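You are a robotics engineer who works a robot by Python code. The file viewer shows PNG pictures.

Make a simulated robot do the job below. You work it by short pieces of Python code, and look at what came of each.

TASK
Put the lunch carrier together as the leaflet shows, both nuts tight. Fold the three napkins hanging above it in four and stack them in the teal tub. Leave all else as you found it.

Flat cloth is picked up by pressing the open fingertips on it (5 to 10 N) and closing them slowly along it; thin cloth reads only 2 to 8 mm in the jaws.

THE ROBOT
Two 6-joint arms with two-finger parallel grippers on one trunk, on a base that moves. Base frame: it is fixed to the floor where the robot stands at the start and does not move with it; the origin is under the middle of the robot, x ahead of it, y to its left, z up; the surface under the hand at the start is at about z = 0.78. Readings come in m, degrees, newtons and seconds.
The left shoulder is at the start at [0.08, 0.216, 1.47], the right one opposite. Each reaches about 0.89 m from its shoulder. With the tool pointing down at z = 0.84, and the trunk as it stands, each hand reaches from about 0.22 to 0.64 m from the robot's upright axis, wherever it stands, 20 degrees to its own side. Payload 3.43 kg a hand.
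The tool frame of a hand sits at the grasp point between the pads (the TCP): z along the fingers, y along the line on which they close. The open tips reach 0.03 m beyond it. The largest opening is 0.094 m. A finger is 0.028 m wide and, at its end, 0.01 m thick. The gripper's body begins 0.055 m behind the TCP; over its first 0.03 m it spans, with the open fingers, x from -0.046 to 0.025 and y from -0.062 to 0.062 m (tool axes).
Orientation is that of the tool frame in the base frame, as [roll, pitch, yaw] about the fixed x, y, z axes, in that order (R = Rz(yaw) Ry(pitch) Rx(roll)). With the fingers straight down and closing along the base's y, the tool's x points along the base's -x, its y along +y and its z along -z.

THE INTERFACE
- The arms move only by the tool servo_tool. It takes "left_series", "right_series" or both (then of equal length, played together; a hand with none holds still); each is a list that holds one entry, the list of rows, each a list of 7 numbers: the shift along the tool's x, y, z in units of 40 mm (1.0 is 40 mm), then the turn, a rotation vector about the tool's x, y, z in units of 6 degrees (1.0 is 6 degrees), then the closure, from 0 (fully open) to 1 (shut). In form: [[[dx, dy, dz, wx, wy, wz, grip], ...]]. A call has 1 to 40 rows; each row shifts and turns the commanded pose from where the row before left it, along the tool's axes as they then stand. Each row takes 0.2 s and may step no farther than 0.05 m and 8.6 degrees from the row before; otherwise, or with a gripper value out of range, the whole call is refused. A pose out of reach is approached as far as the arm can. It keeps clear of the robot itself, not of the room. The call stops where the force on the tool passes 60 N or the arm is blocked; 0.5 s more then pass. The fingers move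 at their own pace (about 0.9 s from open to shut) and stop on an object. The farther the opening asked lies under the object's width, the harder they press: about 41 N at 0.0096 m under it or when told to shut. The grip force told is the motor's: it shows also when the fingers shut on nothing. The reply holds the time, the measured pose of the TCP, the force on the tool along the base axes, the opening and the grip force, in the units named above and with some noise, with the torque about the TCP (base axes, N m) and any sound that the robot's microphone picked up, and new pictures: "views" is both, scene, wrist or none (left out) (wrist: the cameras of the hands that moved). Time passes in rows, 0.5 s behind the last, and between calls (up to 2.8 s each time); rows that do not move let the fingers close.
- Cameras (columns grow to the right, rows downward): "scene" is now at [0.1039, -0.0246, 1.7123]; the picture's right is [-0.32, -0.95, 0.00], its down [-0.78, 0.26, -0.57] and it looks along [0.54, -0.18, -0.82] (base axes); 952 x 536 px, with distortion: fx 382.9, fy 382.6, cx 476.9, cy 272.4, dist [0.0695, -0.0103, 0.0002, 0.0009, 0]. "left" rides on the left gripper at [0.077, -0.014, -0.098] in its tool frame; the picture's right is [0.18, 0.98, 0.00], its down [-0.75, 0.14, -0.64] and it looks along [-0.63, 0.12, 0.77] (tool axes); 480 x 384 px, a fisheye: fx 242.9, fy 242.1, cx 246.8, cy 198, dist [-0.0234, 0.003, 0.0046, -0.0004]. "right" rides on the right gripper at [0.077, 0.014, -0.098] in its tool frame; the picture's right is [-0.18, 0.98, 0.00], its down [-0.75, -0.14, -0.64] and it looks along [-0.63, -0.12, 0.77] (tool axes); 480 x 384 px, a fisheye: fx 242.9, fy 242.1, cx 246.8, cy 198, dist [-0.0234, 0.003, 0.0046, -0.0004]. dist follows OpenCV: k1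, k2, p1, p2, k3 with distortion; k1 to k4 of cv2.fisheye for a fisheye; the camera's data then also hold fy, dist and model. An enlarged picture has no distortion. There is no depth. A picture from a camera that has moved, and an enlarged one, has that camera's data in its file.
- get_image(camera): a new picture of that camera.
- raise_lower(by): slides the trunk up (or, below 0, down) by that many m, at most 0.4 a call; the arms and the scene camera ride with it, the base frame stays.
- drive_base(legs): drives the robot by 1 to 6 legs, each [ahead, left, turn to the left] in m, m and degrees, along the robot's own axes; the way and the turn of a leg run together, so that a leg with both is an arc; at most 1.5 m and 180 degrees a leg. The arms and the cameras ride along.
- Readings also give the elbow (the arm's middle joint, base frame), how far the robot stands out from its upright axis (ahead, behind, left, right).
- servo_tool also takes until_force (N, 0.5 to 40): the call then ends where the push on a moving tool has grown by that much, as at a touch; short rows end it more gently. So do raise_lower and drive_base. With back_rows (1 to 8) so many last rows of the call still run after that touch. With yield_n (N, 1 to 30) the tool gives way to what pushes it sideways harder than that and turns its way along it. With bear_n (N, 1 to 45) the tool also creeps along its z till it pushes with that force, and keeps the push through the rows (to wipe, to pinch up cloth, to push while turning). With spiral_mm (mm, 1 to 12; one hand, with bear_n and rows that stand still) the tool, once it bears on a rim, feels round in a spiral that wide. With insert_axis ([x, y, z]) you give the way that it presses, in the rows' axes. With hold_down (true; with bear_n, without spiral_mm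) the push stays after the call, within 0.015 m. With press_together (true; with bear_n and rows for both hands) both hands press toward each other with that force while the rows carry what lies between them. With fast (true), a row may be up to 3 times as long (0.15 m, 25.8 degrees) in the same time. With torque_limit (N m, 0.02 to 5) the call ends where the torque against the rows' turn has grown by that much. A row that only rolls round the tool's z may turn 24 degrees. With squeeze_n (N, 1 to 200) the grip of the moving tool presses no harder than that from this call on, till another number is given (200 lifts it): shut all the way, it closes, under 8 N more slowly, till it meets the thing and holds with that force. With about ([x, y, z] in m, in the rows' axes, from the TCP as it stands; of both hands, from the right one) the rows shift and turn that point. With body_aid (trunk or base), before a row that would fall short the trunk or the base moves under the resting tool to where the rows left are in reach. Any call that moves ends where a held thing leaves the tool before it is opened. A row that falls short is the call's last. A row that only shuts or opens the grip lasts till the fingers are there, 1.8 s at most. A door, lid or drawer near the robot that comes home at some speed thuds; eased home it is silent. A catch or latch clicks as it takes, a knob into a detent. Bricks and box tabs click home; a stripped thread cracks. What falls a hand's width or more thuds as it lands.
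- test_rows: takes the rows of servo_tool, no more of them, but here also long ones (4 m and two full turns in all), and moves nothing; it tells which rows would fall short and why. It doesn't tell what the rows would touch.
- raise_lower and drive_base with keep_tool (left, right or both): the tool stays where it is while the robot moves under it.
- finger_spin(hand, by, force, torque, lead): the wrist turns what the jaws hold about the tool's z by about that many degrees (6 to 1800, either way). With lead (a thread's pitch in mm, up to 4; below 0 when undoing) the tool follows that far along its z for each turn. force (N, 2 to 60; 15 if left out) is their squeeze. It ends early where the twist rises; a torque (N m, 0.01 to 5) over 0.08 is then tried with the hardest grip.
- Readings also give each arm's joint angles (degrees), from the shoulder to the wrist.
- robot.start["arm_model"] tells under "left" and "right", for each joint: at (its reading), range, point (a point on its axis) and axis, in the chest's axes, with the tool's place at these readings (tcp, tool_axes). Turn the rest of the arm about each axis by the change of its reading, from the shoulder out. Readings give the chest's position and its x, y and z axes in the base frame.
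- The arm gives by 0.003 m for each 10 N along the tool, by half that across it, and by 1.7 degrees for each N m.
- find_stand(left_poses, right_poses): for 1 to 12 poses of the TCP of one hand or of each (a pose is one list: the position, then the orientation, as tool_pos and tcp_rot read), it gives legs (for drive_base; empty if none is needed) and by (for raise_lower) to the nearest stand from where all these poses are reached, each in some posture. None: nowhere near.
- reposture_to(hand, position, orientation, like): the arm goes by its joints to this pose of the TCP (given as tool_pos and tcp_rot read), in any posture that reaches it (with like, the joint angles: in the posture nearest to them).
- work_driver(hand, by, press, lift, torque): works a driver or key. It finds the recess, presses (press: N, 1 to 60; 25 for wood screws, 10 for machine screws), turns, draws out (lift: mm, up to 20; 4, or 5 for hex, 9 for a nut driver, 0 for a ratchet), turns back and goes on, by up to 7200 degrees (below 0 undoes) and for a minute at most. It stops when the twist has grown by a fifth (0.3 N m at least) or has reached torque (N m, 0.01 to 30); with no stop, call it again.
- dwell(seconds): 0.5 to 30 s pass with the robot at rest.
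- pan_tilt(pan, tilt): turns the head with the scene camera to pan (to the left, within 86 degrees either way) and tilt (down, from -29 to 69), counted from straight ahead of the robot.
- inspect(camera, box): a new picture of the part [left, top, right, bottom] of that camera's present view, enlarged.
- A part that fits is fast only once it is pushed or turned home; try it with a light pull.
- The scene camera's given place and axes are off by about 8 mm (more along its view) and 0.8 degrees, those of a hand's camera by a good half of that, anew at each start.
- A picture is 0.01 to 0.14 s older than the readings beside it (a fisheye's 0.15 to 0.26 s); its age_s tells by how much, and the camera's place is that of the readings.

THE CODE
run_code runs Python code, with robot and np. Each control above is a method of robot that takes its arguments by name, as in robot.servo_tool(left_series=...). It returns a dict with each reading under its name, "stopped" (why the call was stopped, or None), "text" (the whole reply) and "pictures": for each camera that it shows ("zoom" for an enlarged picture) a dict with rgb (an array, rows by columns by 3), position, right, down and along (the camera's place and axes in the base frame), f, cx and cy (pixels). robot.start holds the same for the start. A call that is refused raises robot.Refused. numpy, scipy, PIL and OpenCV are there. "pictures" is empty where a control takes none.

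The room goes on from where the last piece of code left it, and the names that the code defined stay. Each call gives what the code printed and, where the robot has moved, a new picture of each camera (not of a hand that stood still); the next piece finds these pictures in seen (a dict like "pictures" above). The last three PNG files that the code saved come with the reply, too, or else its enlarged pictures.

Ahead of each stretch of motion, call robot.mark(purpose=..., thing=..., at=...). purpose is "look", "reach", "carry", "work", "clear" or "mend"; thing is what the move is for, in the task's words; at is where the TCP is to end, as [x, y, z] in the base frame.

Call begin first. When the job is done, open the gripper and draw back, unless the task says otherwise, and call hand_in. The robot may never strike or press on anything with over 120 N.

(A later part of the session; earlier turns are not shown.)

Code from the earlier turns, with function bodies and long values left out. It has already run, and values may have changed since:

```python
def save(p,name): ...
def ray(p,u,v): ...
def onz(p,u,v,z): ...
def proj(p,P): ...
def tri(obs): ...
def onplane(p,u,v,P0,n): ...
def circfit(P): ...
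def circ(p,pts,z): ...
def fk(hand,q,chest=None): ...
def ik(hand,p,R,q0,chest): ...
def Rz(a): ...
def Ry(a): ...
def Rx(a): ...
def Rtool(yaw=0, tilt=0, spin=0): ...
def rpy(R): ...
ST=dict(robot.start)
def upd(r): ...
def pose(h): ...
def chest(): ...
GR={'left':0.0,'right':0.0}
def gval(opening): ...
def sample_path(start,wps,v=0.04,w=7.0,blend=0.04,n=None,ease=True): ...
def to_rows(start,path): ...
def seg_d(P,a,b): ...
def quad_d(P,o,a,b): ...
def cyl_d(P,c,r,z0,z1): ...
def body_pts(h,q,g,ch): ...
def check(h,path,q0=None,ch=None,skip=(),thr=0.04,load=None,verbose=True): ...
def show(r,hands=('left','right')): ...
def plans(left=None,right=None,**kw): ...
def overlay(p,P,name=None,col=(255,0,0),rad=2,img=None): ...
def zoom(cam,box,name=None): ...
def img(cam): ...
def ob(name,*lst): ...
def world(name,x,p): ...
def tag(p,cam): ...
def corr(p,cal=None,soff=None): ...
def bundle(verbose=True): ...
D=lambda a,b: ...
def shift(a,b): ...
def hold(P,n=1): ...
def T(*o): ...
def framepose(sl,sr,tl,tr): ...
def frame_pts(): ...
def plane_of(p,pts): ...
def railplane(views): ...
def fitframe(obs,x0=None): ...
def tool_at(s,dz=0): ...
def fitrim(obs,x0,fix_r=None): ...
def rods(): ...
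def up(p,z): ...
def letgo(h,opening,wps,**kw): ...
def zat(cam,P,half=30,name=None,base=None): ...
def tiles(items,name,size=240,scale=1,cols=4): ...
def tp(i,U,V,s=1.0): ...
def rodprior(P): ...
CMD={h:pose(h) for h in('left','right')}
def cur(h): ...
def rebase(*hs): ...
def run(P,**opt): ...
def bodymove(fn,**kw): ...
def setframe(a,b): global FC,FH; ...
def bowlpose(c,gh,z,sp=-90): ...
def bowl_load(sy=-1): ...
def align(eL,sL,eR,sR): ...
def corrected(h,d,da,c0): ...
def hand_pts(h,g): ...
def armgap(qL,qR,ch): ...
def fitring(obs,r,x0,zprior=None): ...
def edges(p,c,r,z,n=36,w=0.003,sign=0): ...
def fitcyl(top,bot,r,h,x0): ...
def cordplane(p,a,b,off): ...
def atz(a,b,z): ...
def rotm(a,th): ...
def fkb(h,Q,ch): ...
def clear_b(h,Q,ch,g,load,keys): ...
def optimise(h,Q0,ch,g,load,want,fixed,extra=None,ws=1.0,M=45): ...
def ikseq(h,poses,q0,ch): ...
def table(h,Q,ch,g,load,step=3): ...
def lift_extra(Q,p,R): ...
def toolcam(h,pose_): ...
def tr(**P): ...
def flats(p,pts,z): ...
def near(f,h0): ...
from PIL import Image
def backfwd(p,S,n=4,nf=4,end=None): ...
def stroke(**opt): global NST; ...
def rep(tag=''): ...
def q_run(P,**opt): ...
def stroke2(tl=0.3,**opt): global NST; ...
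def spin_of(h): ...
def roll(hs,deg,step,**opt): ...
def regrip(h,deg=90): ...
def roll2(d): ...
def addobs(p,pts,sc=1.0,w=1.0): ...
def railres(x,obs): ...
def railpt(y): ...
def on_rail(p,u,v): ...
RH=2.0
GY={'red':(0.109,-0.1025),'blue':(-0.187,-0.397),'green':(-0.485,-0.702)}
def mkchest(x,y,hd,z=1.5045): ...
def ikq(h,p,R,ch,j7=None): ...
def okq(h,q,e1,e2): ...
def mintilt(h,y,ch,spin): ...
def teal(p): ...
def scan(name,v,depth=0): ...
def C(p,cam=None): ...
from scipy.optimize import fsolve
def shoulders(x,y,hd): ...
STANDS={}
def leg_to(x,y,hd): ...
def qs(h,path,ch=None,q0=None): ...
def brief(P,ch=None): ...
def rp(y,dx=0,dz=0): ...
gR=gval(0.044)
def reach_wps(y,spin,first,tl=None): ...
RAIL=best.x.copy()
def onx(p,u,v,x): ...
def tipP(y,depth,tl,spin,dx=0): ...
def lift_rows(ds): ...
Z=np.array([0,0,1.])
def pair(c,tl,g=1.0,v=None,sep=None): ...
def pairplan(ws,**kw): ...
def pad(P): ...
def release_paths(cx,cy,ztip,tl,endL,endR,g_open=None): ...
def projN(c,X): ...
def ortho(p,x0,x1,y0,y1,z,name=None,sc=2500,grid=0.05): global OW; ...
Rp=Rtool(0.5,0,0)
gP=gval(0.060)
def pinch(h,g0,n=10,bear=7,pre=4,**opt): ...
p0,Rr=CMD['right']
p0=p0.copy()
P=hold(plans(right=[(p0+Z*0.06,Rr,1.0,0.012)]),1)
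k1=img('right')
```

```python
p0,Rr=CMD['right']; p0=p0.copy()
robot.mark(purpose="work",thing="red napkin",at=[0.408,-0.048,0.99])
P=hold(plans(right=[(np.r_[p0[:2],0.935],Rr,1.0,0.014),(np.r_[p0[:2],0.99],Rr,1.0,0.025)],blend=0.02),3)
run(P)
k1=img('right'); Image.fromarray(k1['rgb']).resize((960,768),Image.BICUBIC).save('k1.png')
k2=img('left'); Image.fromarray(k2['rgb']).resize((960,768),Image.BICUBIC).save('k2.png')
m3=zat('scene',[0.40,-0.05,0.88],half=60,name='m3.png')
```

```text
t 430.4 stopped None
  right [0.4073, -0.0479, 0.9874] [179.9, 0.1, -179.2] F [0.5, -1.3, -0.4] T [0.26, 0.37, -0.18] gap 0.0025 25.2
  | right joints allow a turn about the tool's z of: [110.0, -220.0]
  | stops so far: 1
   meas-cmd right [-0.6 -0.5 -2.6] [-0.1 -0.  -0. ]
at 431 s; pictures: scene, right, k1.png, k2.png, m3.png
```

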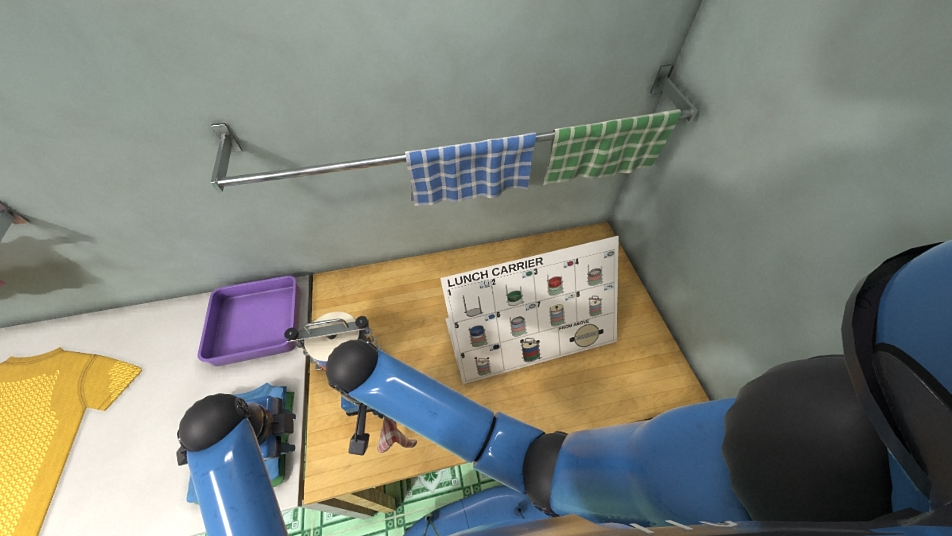

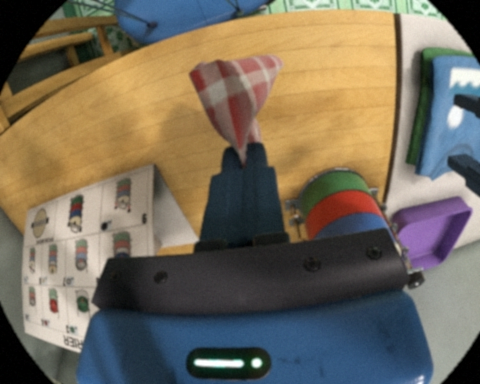

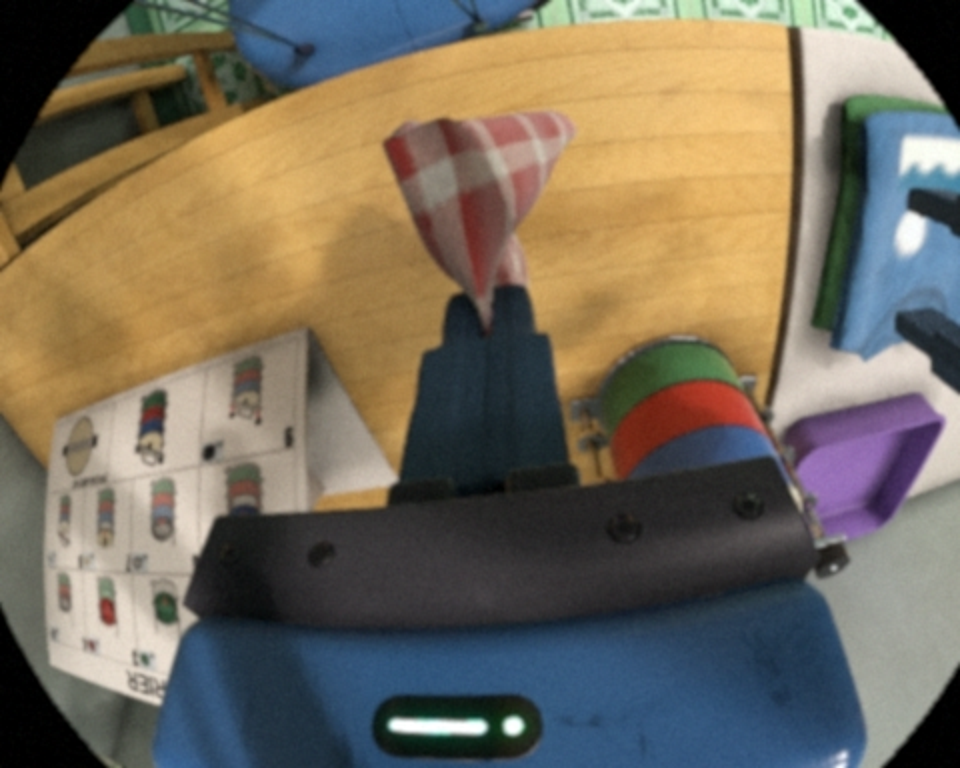

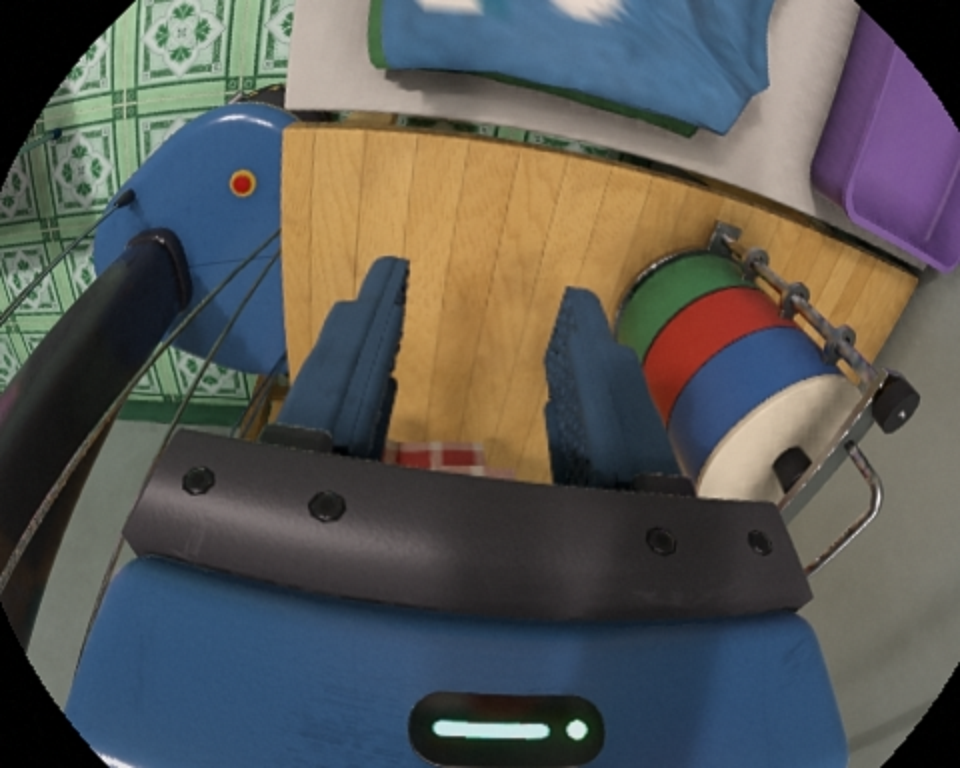

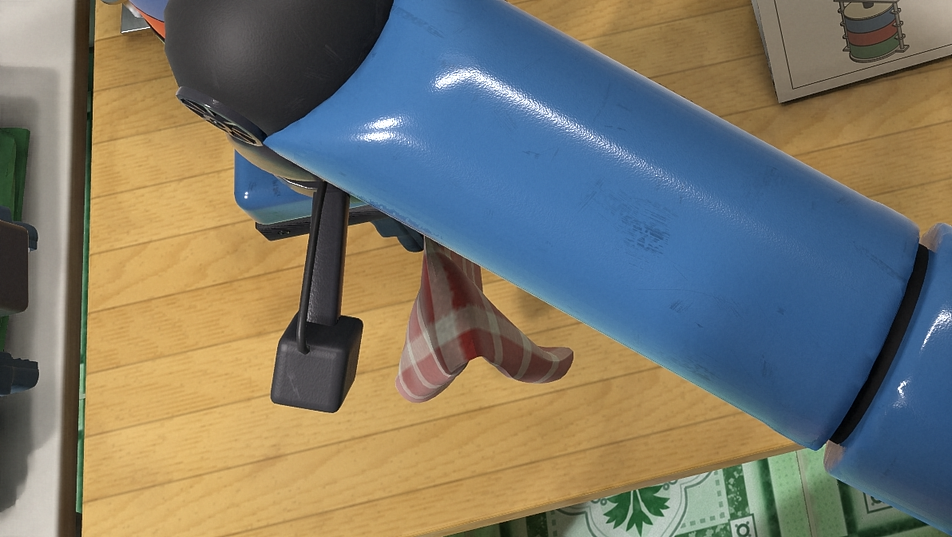

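```python
sx,sy,sh=STANDS['blue']
ch0=chest()[0]; b0=np.array(ST['robot x, y, heading']); offc=ch0[:2]-b0[:2]; print(offc)
lg=leg_to(sx+0.004,sy+0.001,sh); print(lg)
robot.mark(purpose="carry",thing="red napkin",at=[0.16,-0.654,0.825])
bodymove(robot.drive_base,legs=[lg]); rebase('left','right')
s1=img('scene')
TUB=dict(x0=0.088,x1=0.309,y0=-0.768,y1=-0.546,z=0.832)
def tubpts(t,ins=0.0,z=None):
    z=t['z'] if z is None else z
    x0,x1,y0,y1=t['x0']+ins,t['x1']-ins,t['y0']+ins,t['y1']-ins; c=np.array([(x0+x1)/2,(y0+y1)/2,z]); out=[]
    for a in np.linspace(0,1,12):
        out+= [[x0+(x1-x0)*a,y0,z],[x0+(x1-x0)*a,y1,z],[x0,y0+(y1-y0)*a,z],[x1,y0+(y1-y0)*a,z]]
    return [c+Rz(t.get('hd',1.0))@(np.array(p)-c) for p in out]
t1=zat('scene',[0.24,-0.64,0.82],half=70)
overlay(corr(t1),tubpts(TUB),'t1.png',(255,0,0),2)
```

```text
[-0.0014  0.0027]
[-0.002157435111098296, 0.005512425733449929, -12.26900858689201]
t 432.6 stopped None
  left [0.4617, 0.0647, 0.9685] [171.7, 0.3, 79.2] F [-1.1, -1.1, 0.2] T [0.26, -0.22, 0.27] gap 0.0447 0.0
  right [0.4266, -0.121, 0.9872] [179.9, 0.1, 168.4] F [0.5, -1.2, -0.6] T [0.15, 0.14, -0.16] gap 0.0025 24.6
  | stops so far: 1
  chest [0.0531, -0.1802, 1.5045] [0.0519, -0.1854, -3.5] [array([ 0.2,  0. , -0.1]), array([-0.8, -0.4, -2.7])]
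at 433 s; pictures: scene, right, left, t1.png
```

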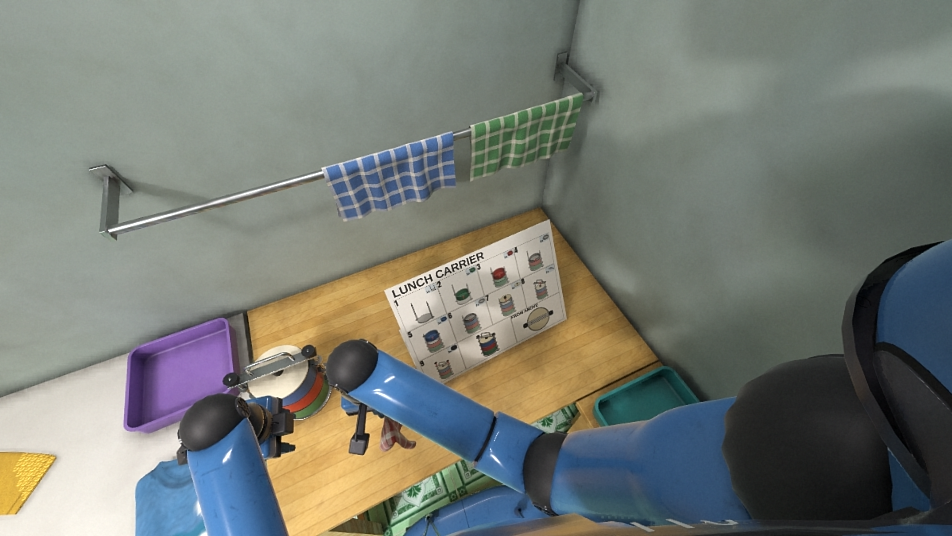

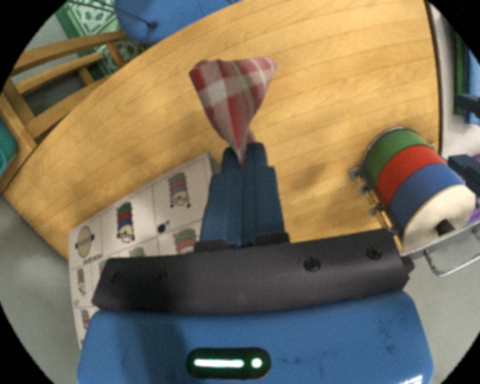

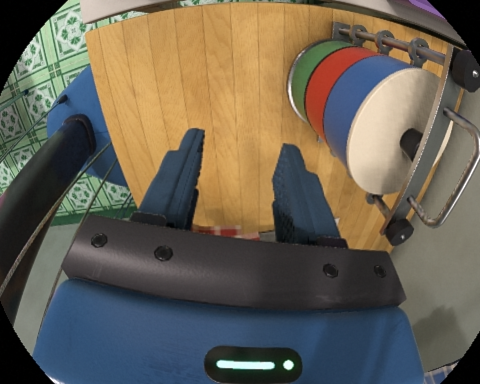

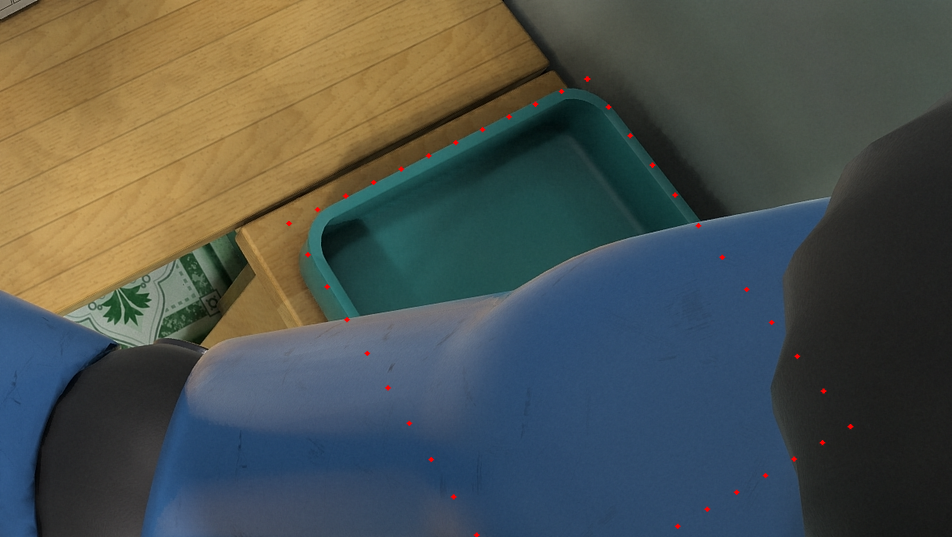

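```python
def tipw(tip,tl,spin=-90,g=1.0,v=None,yaw=1.0):
    R=Rtool(yaw,tl,spin); p=np.array(tip)-R[:,2]*0.03
    return (p,R,g) if v is None else (p,R,g,v)
YT=-0.654
P=hold(plans(right=[tipw([0.42,-0.42,0.965],3,-55,v=0.04),tipw([0.405,-0.60,0.955],8,-85,v=0.035),tipw([0.375,YT+0.002,0.94],10,-90,v=0.02)],blend=0.06),3)
brief(P); check('right',P['right'],thr=0.04,skip=('napkins',))
t_=tr(**P); print(t_)
if 'every row' in str(t_):
    run(P)
    k1=img('right'); overlay(corr(k1),tubpts(TUB),'k1.png',(255,0,0),1)
    m3=zat('scene',[0.33,-0.654,0.85],half=60,name='m3.png')
```

```text
right 20 j1 -44.0 46.0 elbow 97.0 117.0 j6min -105.1 @ 3 j7 41.0 56.0 err 0.0 0.0 jump 7.7
right n 20 ikerr 0.0mm 0.0deg @7 jump 8 qend [46, -4, 0, 106, 8, -96, 41] {}
every row is in reach
t 438.4 stopped None
  right [0.3693, -0.653, 0.9697] [169.9, -0.2, 90.8] F [0.9, -1.0, 0.9] T [0.01, 0.31, 0.1] gap 0.0025 25.4
  | right joints allow a turn about the tool's z of: [130.0, -210.0]
  | stops so far: 1
   meas-cmd right [-0.5 -0.9  0.2] [ 0.2 -0.1 -0.2]
at 439 s; pictures: scene, right, k1.png, m3.png
```

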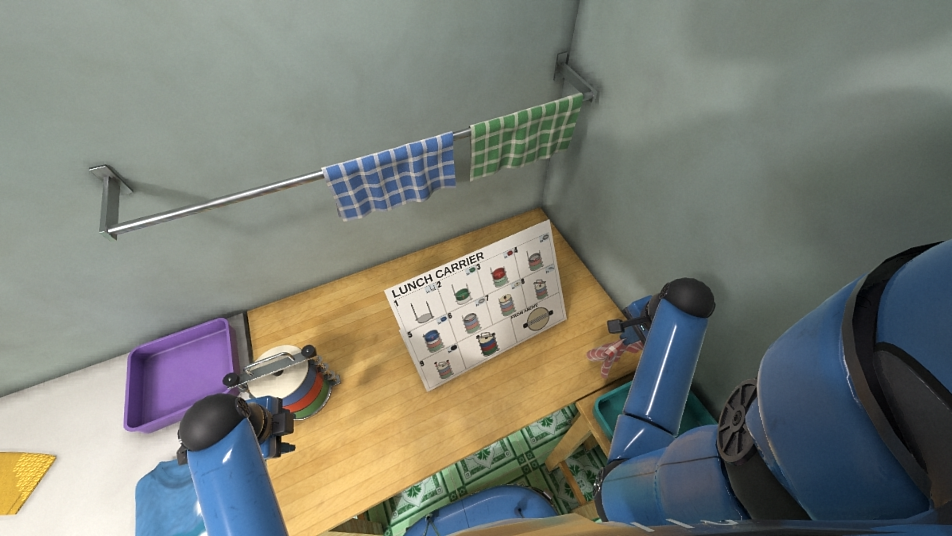

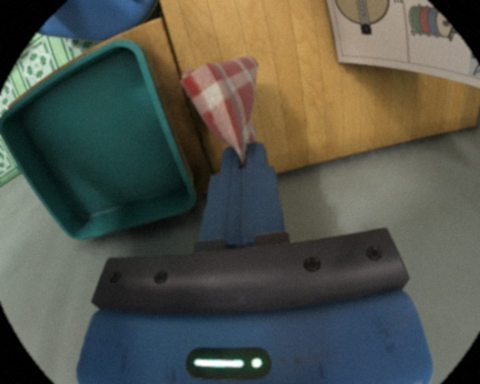

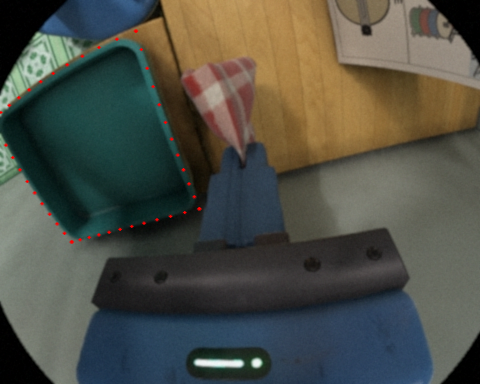

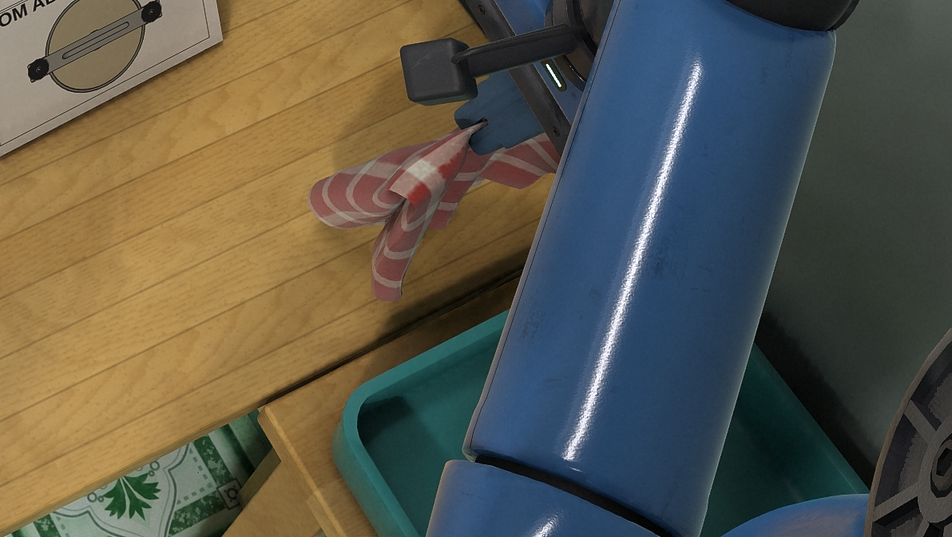

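```python
def tub_lay(zend,xend=0.155,y=YT):
    return [tipw([0.370,y+0.002,0.908],12,v=0.014),tipw([0.33,y+0.001,0.885],14,v=0.016),tipw([0.285,y+0.001,0.862],17,v=0.016),tipw([0.22,y,0.835],20,v=0.016),tipw([xend+0.012,y,zend+0.006],22,v=0.014),tipw([xend,y,zend],22,v=0.008)]
P=hold(plans(right=tub_lay(0.802),blend=0.015),2)
brief(P)
t_=tr(**P); print(t_)
if 'every row' in str(t_):
    run(P)
    k1=img('right'); Image.fromarray(k1['rgb']).resize((960,768),Image.BICUBIC).save('k1.png')
    m3=zat('scene',[0.22,-0.654,0.80],half=60,name='m3.png')
```

```text
right 23 j1 46.0 98.0 elbow 86.0 105.0 j6min -94.3 @ 0 j7 -18.0 40.0 err 0.0 0.0 jump 3.9
right hand would fall short: row 10, 11, 12, 13, 14, 15, 16, 17, 18, 19, 20, 21 (row 10: the arm would meet the robot's body; short by 0.009 m and 0.0 degrees; another posture of the arm reaches the last pose; with body_aid the robot looks for a place from which the rows are in reach)
at 439 s; pictures: scene
```

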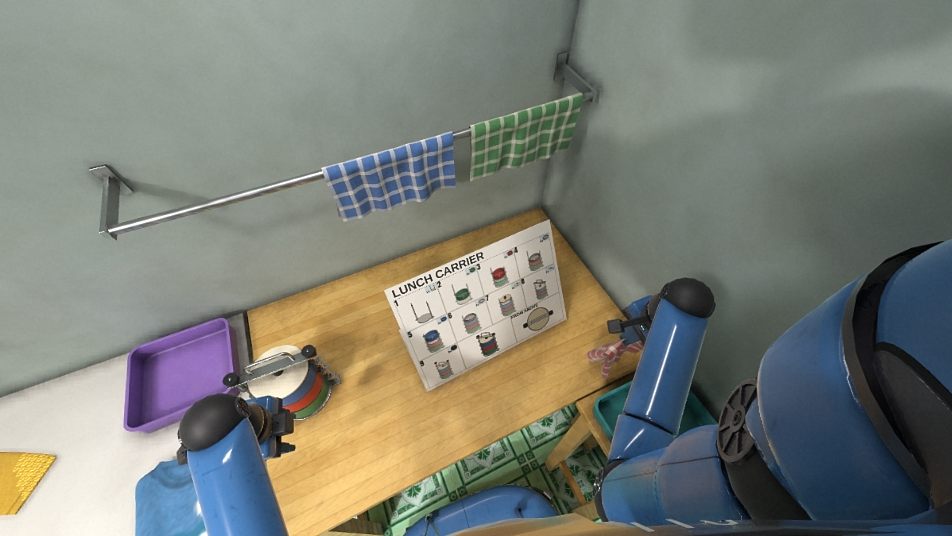

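```python
print(np.round(qs('right',P['right'])[:,:7]).astype(int)[[0,5,8,9,10,12,16,20]])
def xf(path,stand):
    # the poses as they would lie for the robot, were it at that stand
    c,Rc=chest(); hd=np.degrees(np.arctan2(Rc[1,0],Rc[0,0])); dR=Rz(hd-stand[2]); s=np.array([stand[0],stand[1],c[2] if len(stand)<4 else stand[3]])
    return [(c+dR@(p-s),dR@R,g) for p,R,g in path]
def short(t):
    t=str(t); return 'OK' if 'every row' in t else t[:150]
def lay_var(tl,zend=0.802,xend=0.155,y=YT):
    w=[tipw([0.370,y,0.908],10),tipw([0.285,y,0.862],10+(tl-10)*0.5),tipw([0.22,y,0.835],10+(tl-10)*0.8),tipw([xend,y,zend],tl),tipw([xend-0.015,y,zend+0.02],tl-5),tipw([xend-0.012,y,zend+0.07],max(tl-12,0)),tipw([0.19,y,0.94],0)]
    return sample_path(w[0],w[1:],v=0.03,blend=0.01)
for st in [(0.053,-0.18,-3.5),(0.053,-0.18,-10),(0.053,-0.18,-17.5),(0.053,-0.18,-25),(0.04,-0.12,-3.5),(0.04,-0.12,-12),(0.03,-0.06,-3.5),(0.18,-0.185,-17.5)]:
    for tl in (0,20):
        print(st,tl,short(tr(right=xf(lay_var(tl),st))))
```

```text
[[ 46  -4   0 105   8 -94  40]
 [ 55  -9   0 101  12 -85  30]
 [ 64 -12   0 100  16 -81  20]
 [ 67 -13   0  99  17 -81  16]
 [ 70 -14   0  98  18 -80  13]
 [ 77 -14   0  96  19 -80   5]
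 [ 90 -13   0  91  22 -80  -9]
 [ 98 -12   0  86  22 -80 -18]]
(0.053, -0.18, -3.5) 0 right hand would fall short: row 10, 11, 12, 13, 14, 15 (row 10: the arm would meet the robot's body; short by 0.01 m and 1.0 degrees; the last pose i
(0.053, -0.18, -3.5) 20 right hand would fall short: row 5, 6, 7, 8, 9, 10, 11 (row 5: the arm would meet the robot's body; short by 0.016 m and 1.0 degrees; the last pose is
(0.053, -0.18, -10) 0 right hand would fall short: row 8, 9, 10, 11, 12, 13, 14, 15 (row 8: the arm would meet the robot's body; short by 0.006 m and 0.0 degrees; the last 
(0.053, -0.18, -10) 20 right hand would fall short: row 5, 6, 7, 8, 9, 10, 11, 12, 13, 14, 15 (row 5: the arm would meet the robot's body; short by 0.005 m and 0.0 degrees; 
(0.053, -0.18, -17.5) 0 right hand would fall short: row 10, 11, 12, 13, 14, 15 (row 10: the arm would meet the robot's body; short by 0.006 m and 1.0 degrees; another postur
(0.053, -0.18, -17.5) 20 right hand would fall short: row 7, 8, 9, 10, 11, 12, 13, 14, 15 (row 7: the arm would meet the robot's body; short by 0.028 m and 1.0 degrees; anothe
(0.053, -0.18, -25) 0 OK
(0.053, -0.18, -25) 20 right hand would fall short: row 9, 10, 11, 12, 13, 14, 15 (row 9: the arm would meet the robot's body; short by 0.02 m and 0.0 degrees; another postu
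(0.04, -0.12, -3.5) 0 OK
(0.04, -0.12, -3.5) 20 OK
(0.04, -0.12, -12) 0 OK
(0.04, -0.12, -12) 20 OK
(0.03, -0.06, -3.5) 0 OK
(0.03, -0.06, -3.5) 20 OK
(0.18, -0.185, -17.5) 0 right hand would fall short: row 2, 3, 4, 5, 6, 7, 8, 9, 10, 11, 12, 13, 14, 15 (row 2: the arm would meet the robot's body; short by 0.017 m and 1.0 
(0.18, -0.185, -17.5) 20 right hand would fall short: row 2, 3, 4, 5, 6, 7, 8, 9, 10, 11, 12, 13, 14, 15 (row 2: the arm would meet the robot's body; short by 0.028 m and 1.0
at 439 s; pictures: scene
```

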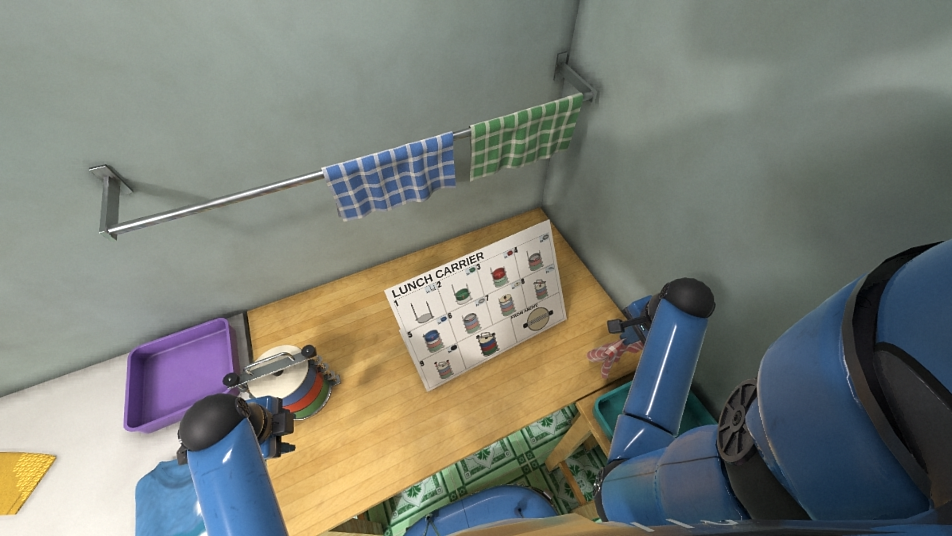

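```python
def solve_stand(k,yb,d=0.676):
    yl,yr=GY[k]
    def f(v):
        a,b=shoulders(v[0],yb,v[1]); return [np.linalg.norm((railpt(yl)+[0.0012,0,0]-a)[:2])-d,np.linalg.norm((railpt(yr)+[0.0012,0,0]-b)[:2])-d]
    v=fsolve(f,[0.08,0]); return (float(v[0]),yb,float(v[1]))
for yb in (-0.13,-0.12,-0.11,-0.10):
    st=solve_stand('blue',yb); print(np.round(st,3),short(tr(right=xf(lay_var(20),st))))
```

```text
[ 0.063 -0.13  -5.946] OK
[ 0.065 -0.12  -6.385] OK
[ 0.067 -0.11  -6.826] OK
[ 0.07 -0.1  -7.27] OK
at 439 s; pictures: scene
```

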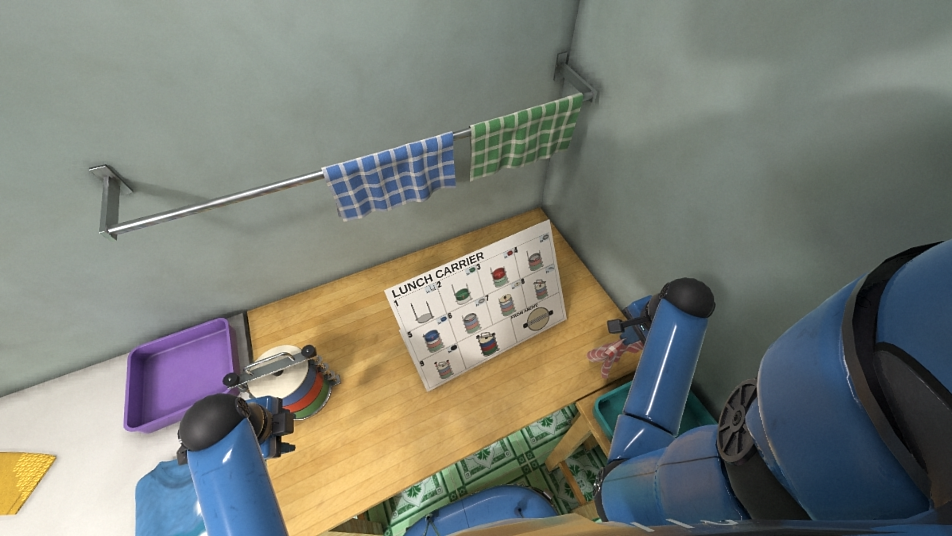

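```python
STB=solve_stand('blue',-0.12); STANDS['blue']=STB
offc=chest()[0][:2]-np.array(ST['robot x, y, heading'][:2])
lg=leg_to(STB[0]-offc[0],STB[1]-offc[1],STB[2]); print(lg)
r=robot.drive_base(legs=[lg],keep_tool='both'); upd(r); r=robot.dwell(seconds=0.5); upd(r); show(r); rebase('left','right'); print(ST['robot x, y, heading'],chest()[0])
P=hold(plans(right=tub_lay(0.802),blend=0.015),2)
brief(P)
t_=tr(**P); print(t_)
if 'every row' in str(t_) and abs(pose('right')[0][1]-YT)<0.01:
    run(P)
    k1=img('right'); Image.fromarray(k1['rgb']).resize((960,768),Image.BICUBIC).save('k1.png')
    m3=zat('scene',[0.22,-0.654,0.80],half=60,name='m3.png')
```

```text
[0.0066792853683843535, 0.06221324141983052, -2.8846756481230535]
t 441.6 stopped None
  left [0.4608, 0.0642, 0.9691] [171.9, 0.4, 79.0] F [-0.4, -0.7, -1.1] T [0.1, -0.03, 0.06] gap 0.0447 0.1
  right [0.3688, -0.6526, 0.9696] [170.1, 0.0, 90.9] F [0.6, -0.6, -0.3] T [0.17, 0.24, -0.13] gap 0.0025 25.3
  | stops so far: 1
[0.063, -0.1218, -6.3] [ 0.0642 -0.1201  1.5045]
right 23 j1 49.0 93.0 elbow 77.0 97.0 j6min -94.5 @ 0 j7 -16.0 35.0 err 0.0 0.0 jump 3.3
every row is in reach
t 446.3 stopped None
  right [0.144, -0.6543, 0.8302] [158.2, 0.1, 91.0] F [-0.2, 0.4, 1.2] T [-0.01, 0.26, -0.09] gap 0.0025 25.0
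  | right joints allow a turn about the tool's z of: [180.0, -150.0]
  | stops so far: 1
   meas-cmd right [ 0.2 -0.1  0.4] [-0.1  0.2 -0. ]
at 446 s; pictures: scene, right, k1.png, m3.png
```

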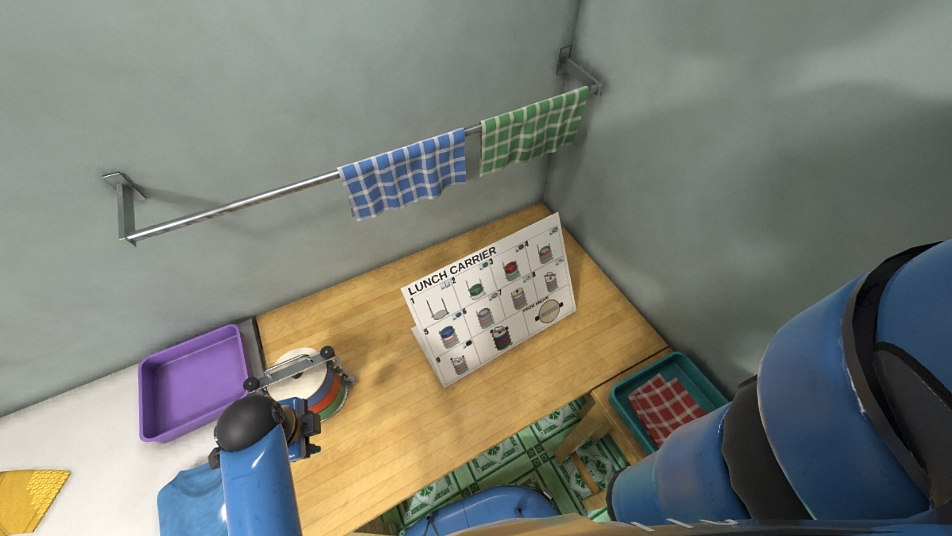

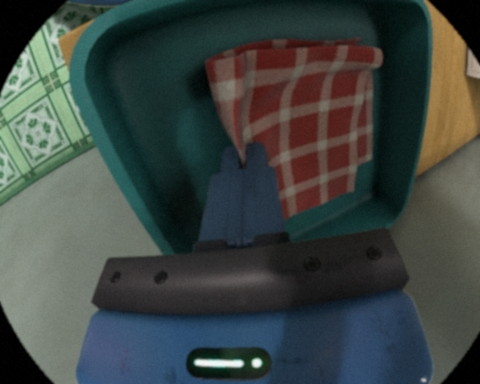

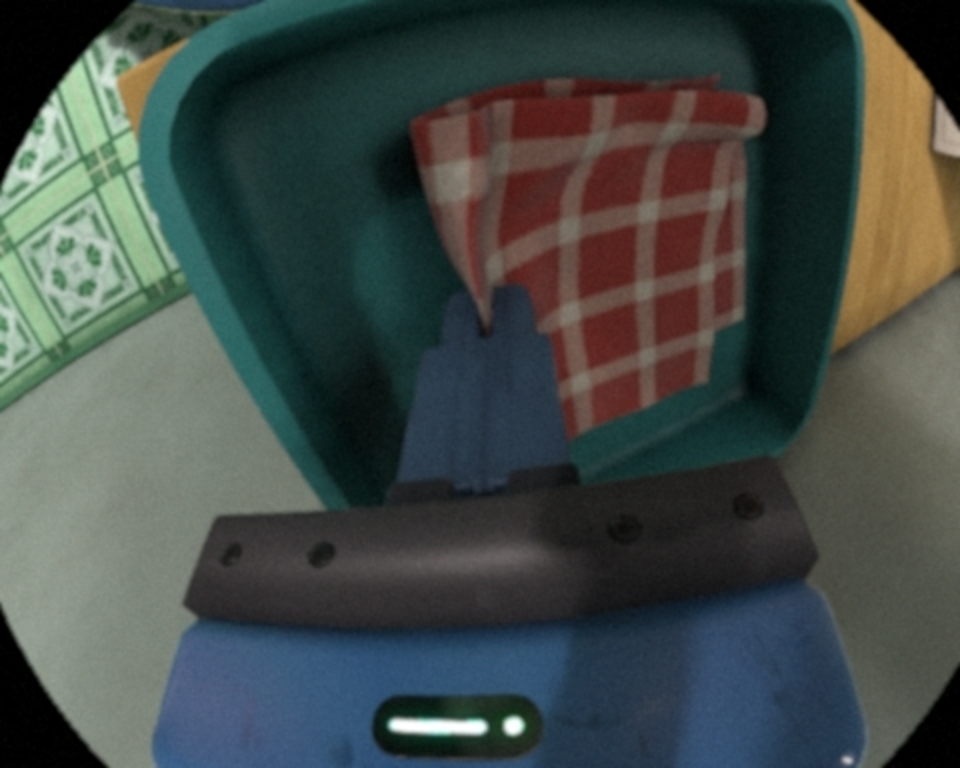

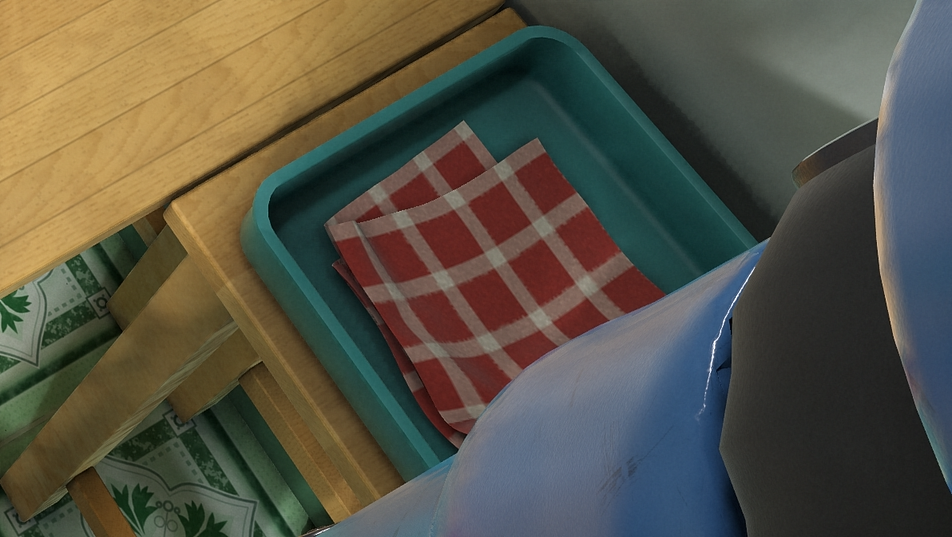

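```python
print(T((corr(m3),538,139),(corr(k1),354,191)),T((corr(m3),464,121),(corr(k1),372.5,160)),T((corr(m3),333,263),(corr(k1),359.5,38)),T((corr(m3),326,224),(corr(k1),381,52)))
```

```text
(array([ 0.2618, -0.7199,  0.7962]), 5.9) (array([ 0.2896, -0.6957,  0.7897]), 6.3) (array([ 0.2637, -0.5789,  0.7898]), 3.9) (array([ 0.2811, -0.5879,  0.7962]), 5.7)
at 446 s; pictures: none, as the robot has not moved
```

```python
def tub_release(zend,xend=0.155,y=YT):
    g=gval(0.026); w0=tipw([xend,y,zend],22,g=g)
    return [w0,w0]+list(sample_path(w0,[tipw([xend-0.016,y,zend+0.014],16,g=g,v=0.01),tipw([xend-0.016,y,zend+0.06],8,g=g,v=0.025),tipw([0.20,y+0.01,0.93],4,g=gR,v=0.035)],blend=0.02))
P=hold({'right':tub_release(0.802)},2)
brief(P); t_=tr(**P); print(t_)
if 'every row' in str(t_):
    robot.mark(purpose="clear",thing="red napkin",at=[0.20,-0.644,0.96])
    run(P)
    k1=img('right'); Image.fromarray(k1['rgb']).resize((960,768),Image.BICUBIC).save('k1.png')
    _=ortho(k1,0.07,0.33,-0.79,-0.53,0.795,'o1.png')
```

```text
right 12 j1 72.0 93.0 elbow 77.0 108.0 j6min -100.1 @ 10 j7 -16.0 12.0 err 0.0 0.0 jump 5.9
every row is in reach
t 449.3 stopped None
  right [0.1979, -0.6441, 0.9601] [176.0, 0.0, 90.8] F [0.7, 0.8, -0.4] T [-0.13, 0.24, -0.2] gap 0.0445 0.1
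  | right joints allow a turn about the tool's z of: [160.0, -180.0]
  | stops so far: 1
   meas-cmd right [-0.  -0.1  0.2] [ 0.  -0.  -0.2]
at 449 s; pictures: scene, right, k1.png, o1.png
```

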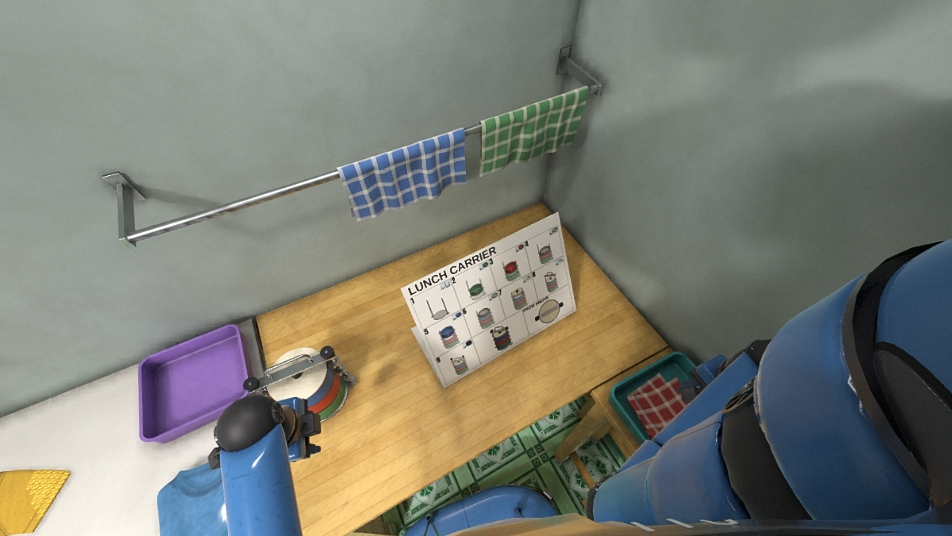

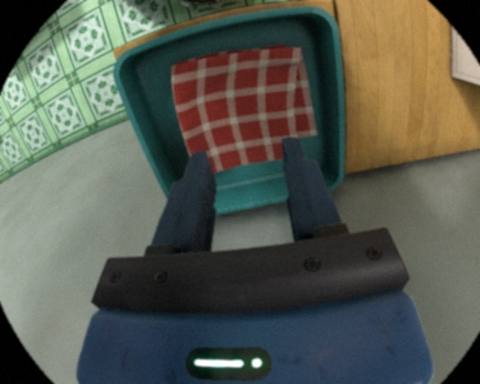

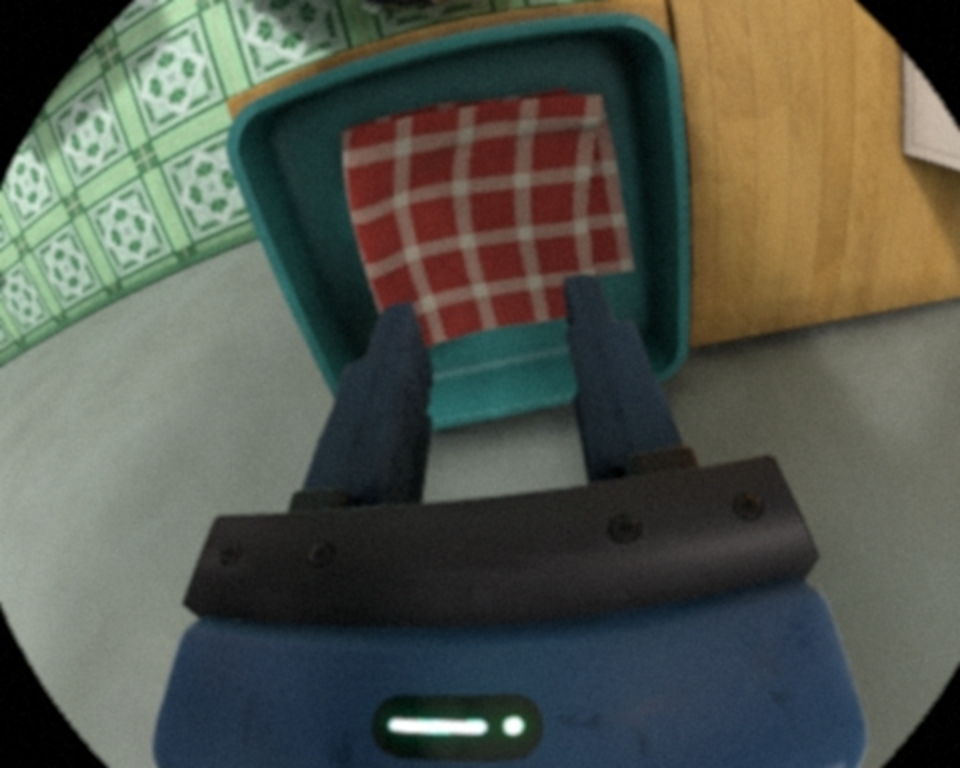

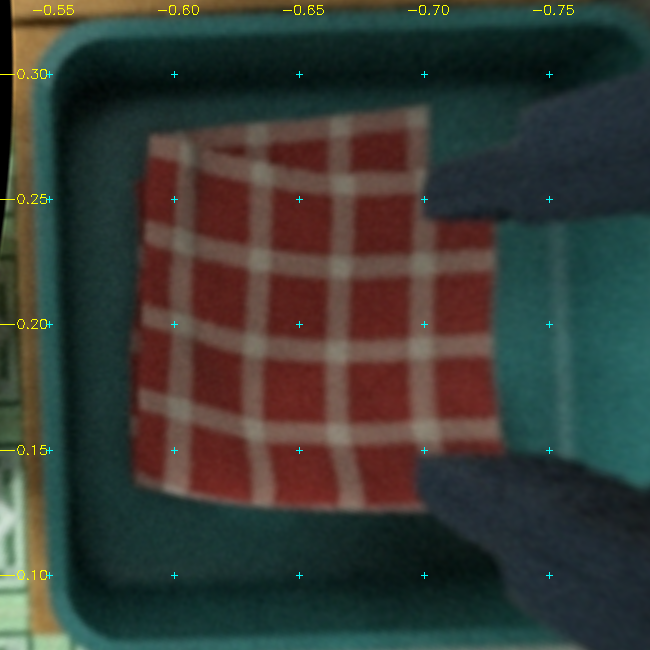

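```python
RAIL[0]+=0.0012
SPN={'left':-90,'right':-90}
m1=zoom('scene',[325,115,485,225],'m1.png')
print(on_rail(m1,96,270) if False else '')
yl,yr=-0.188,-0.396
P=pad({'left':list(sample_path(cur('left'),reach_wps(yl,-90,[(np.array([0.50,-0.03,1.12]),Rtool(RH,28,-92),gR)]),blend=0.04)),
       'right':list(sample_path(cur('right'),reach_wps(yr,-90,[(np.array([0.40,-0.53,1.07]),Rtool(RH,22,-90),gR)]),blend=0.04))})
P=plans(left=reach_wps(yl,-90,[(np.array([0.50,-0.03,1.12]),Rtool(RH,28,-92),gR)]),right=reach_wps(yr,-90,[(np.array([0.40,-0.53,1.07]),Rtool(RH,22,-90),gR)]),blend=0.04)
P=hold(P,2); brief(P)
for h in P: check(h,P[h],thr=0.03)
print(tr(**P)); print([round(float(np.linalg.norm(a[0]-b[0])),3) for a,b in zip(P['left'],P['right'])])
SEP=0.208
for h in ('left','right'):
    w=pair([0.362,-0.055,0.793],25)[h]; print(h,np.round(ikq(h,w[0],w[1],chest(),100 if h=='right' else -80)[0]))
```

```text
left 28 j1 -34.0 1.0 elbow 36.0 134.0 j6min -112.2 @ 21 j7 -95.0 -63.0 err 0.0 0.0 jump 8.3
right 28 j1 -2.0 69.0 elbow 37.0 131.0 j6min -112.2 @ 22 j7 14.0 84.0 err 0.0 0.0 jump 10.1
left n 28 ikerr 0.0mm 0.0deg @24 jump 8 qend [-18, 74, 0, 36, -1, -108, -64] {'rail': (0.024, 'hand', 25), 'napkins': (0.02, 'hand', 27)}
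right n 28 ikerr 0.0mm 0.0deg @24 jump 10 qend [-2, 74, 0, 37, 0, -109, 84] {'rail': (0.022, 'hand', 25), 'napkins': (0.018, 'hand', 25)}
every row is in reach
[0.735, 0.694, 0.654, 0.614, 0.574, 0.535, 0.494, 0.453, 0.413, 0.372, 0.332, 0.291, 0.257, 0.234, 0.22, 0.214, 0.21, 0.208, 0.208, 0.208, 0.208, 0.208, 0.208, 0.208, 0.208, 0.208, 0.208, 0.208]
left [-17. -33.   0.  97. -16. -42. -54.]
right [-57. -15.   0.  86. -23. -56. 149.]
at 449 s; pictures: scene, m1.png
```

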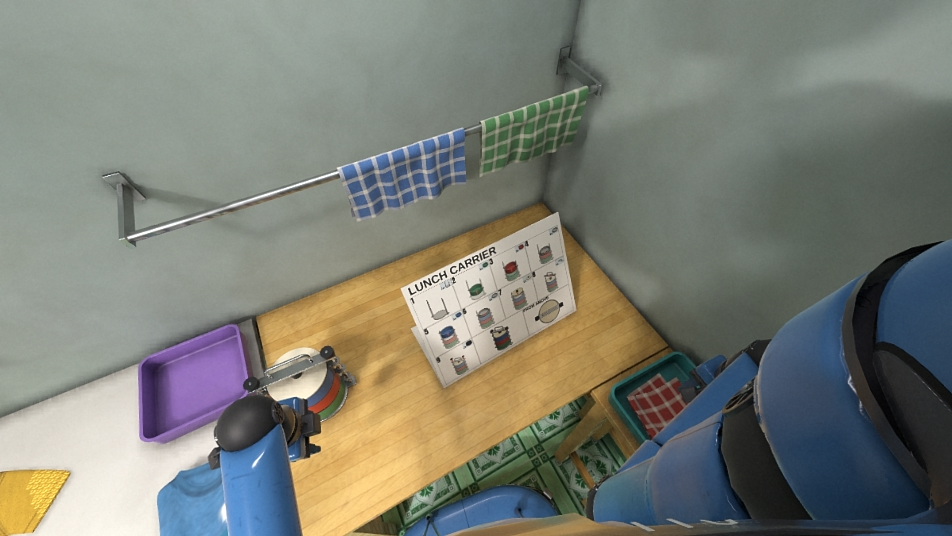

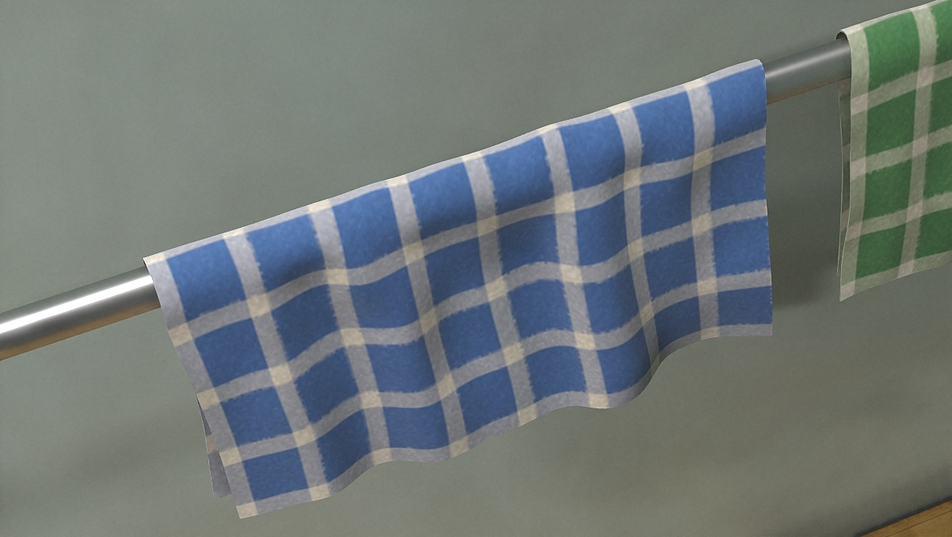

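```python
robot.mark(purpose="reach",thing="blue napkin",at=[0.786,-0.188,1.275])
run(P)
h1=zat('left',rp(-0.165),half=70,name='h1.png')
h2=zoom('right',[185,110,315,250],'h2.png')
```

```text
t 455.0 stopped None
  left [0.7859, -0.1878, 1.3114] [178.0, -0.1, 91.9] F [-1.0, -0.7, -0.3] T [0.12, -0.14, 0.15] gap 0.0447 0.0
  right [0.7938, -0.3965, 1.3114] [178.1, 0.1, 91.8] F [0.5, -0.1, 0.1] T [0.07, 0.13, -0.1] gap 0.0445 0.0
  | left joints allow a turn about the tool's z of: [100.0, -230.0]
  | right joints allow a turn about the tool's z of: [80.0, -250.0]
  | stops so far: 1
   meas-cmd left [0.1 0.2 0.4] [ 0.1  0.  -0.1]
   meas-cmd right [ 0.8 -0.5  0.4] [-0.1  0.1 -0.2]
at 455 s; pictures: scene, right, left, h1.png, h2.png
```

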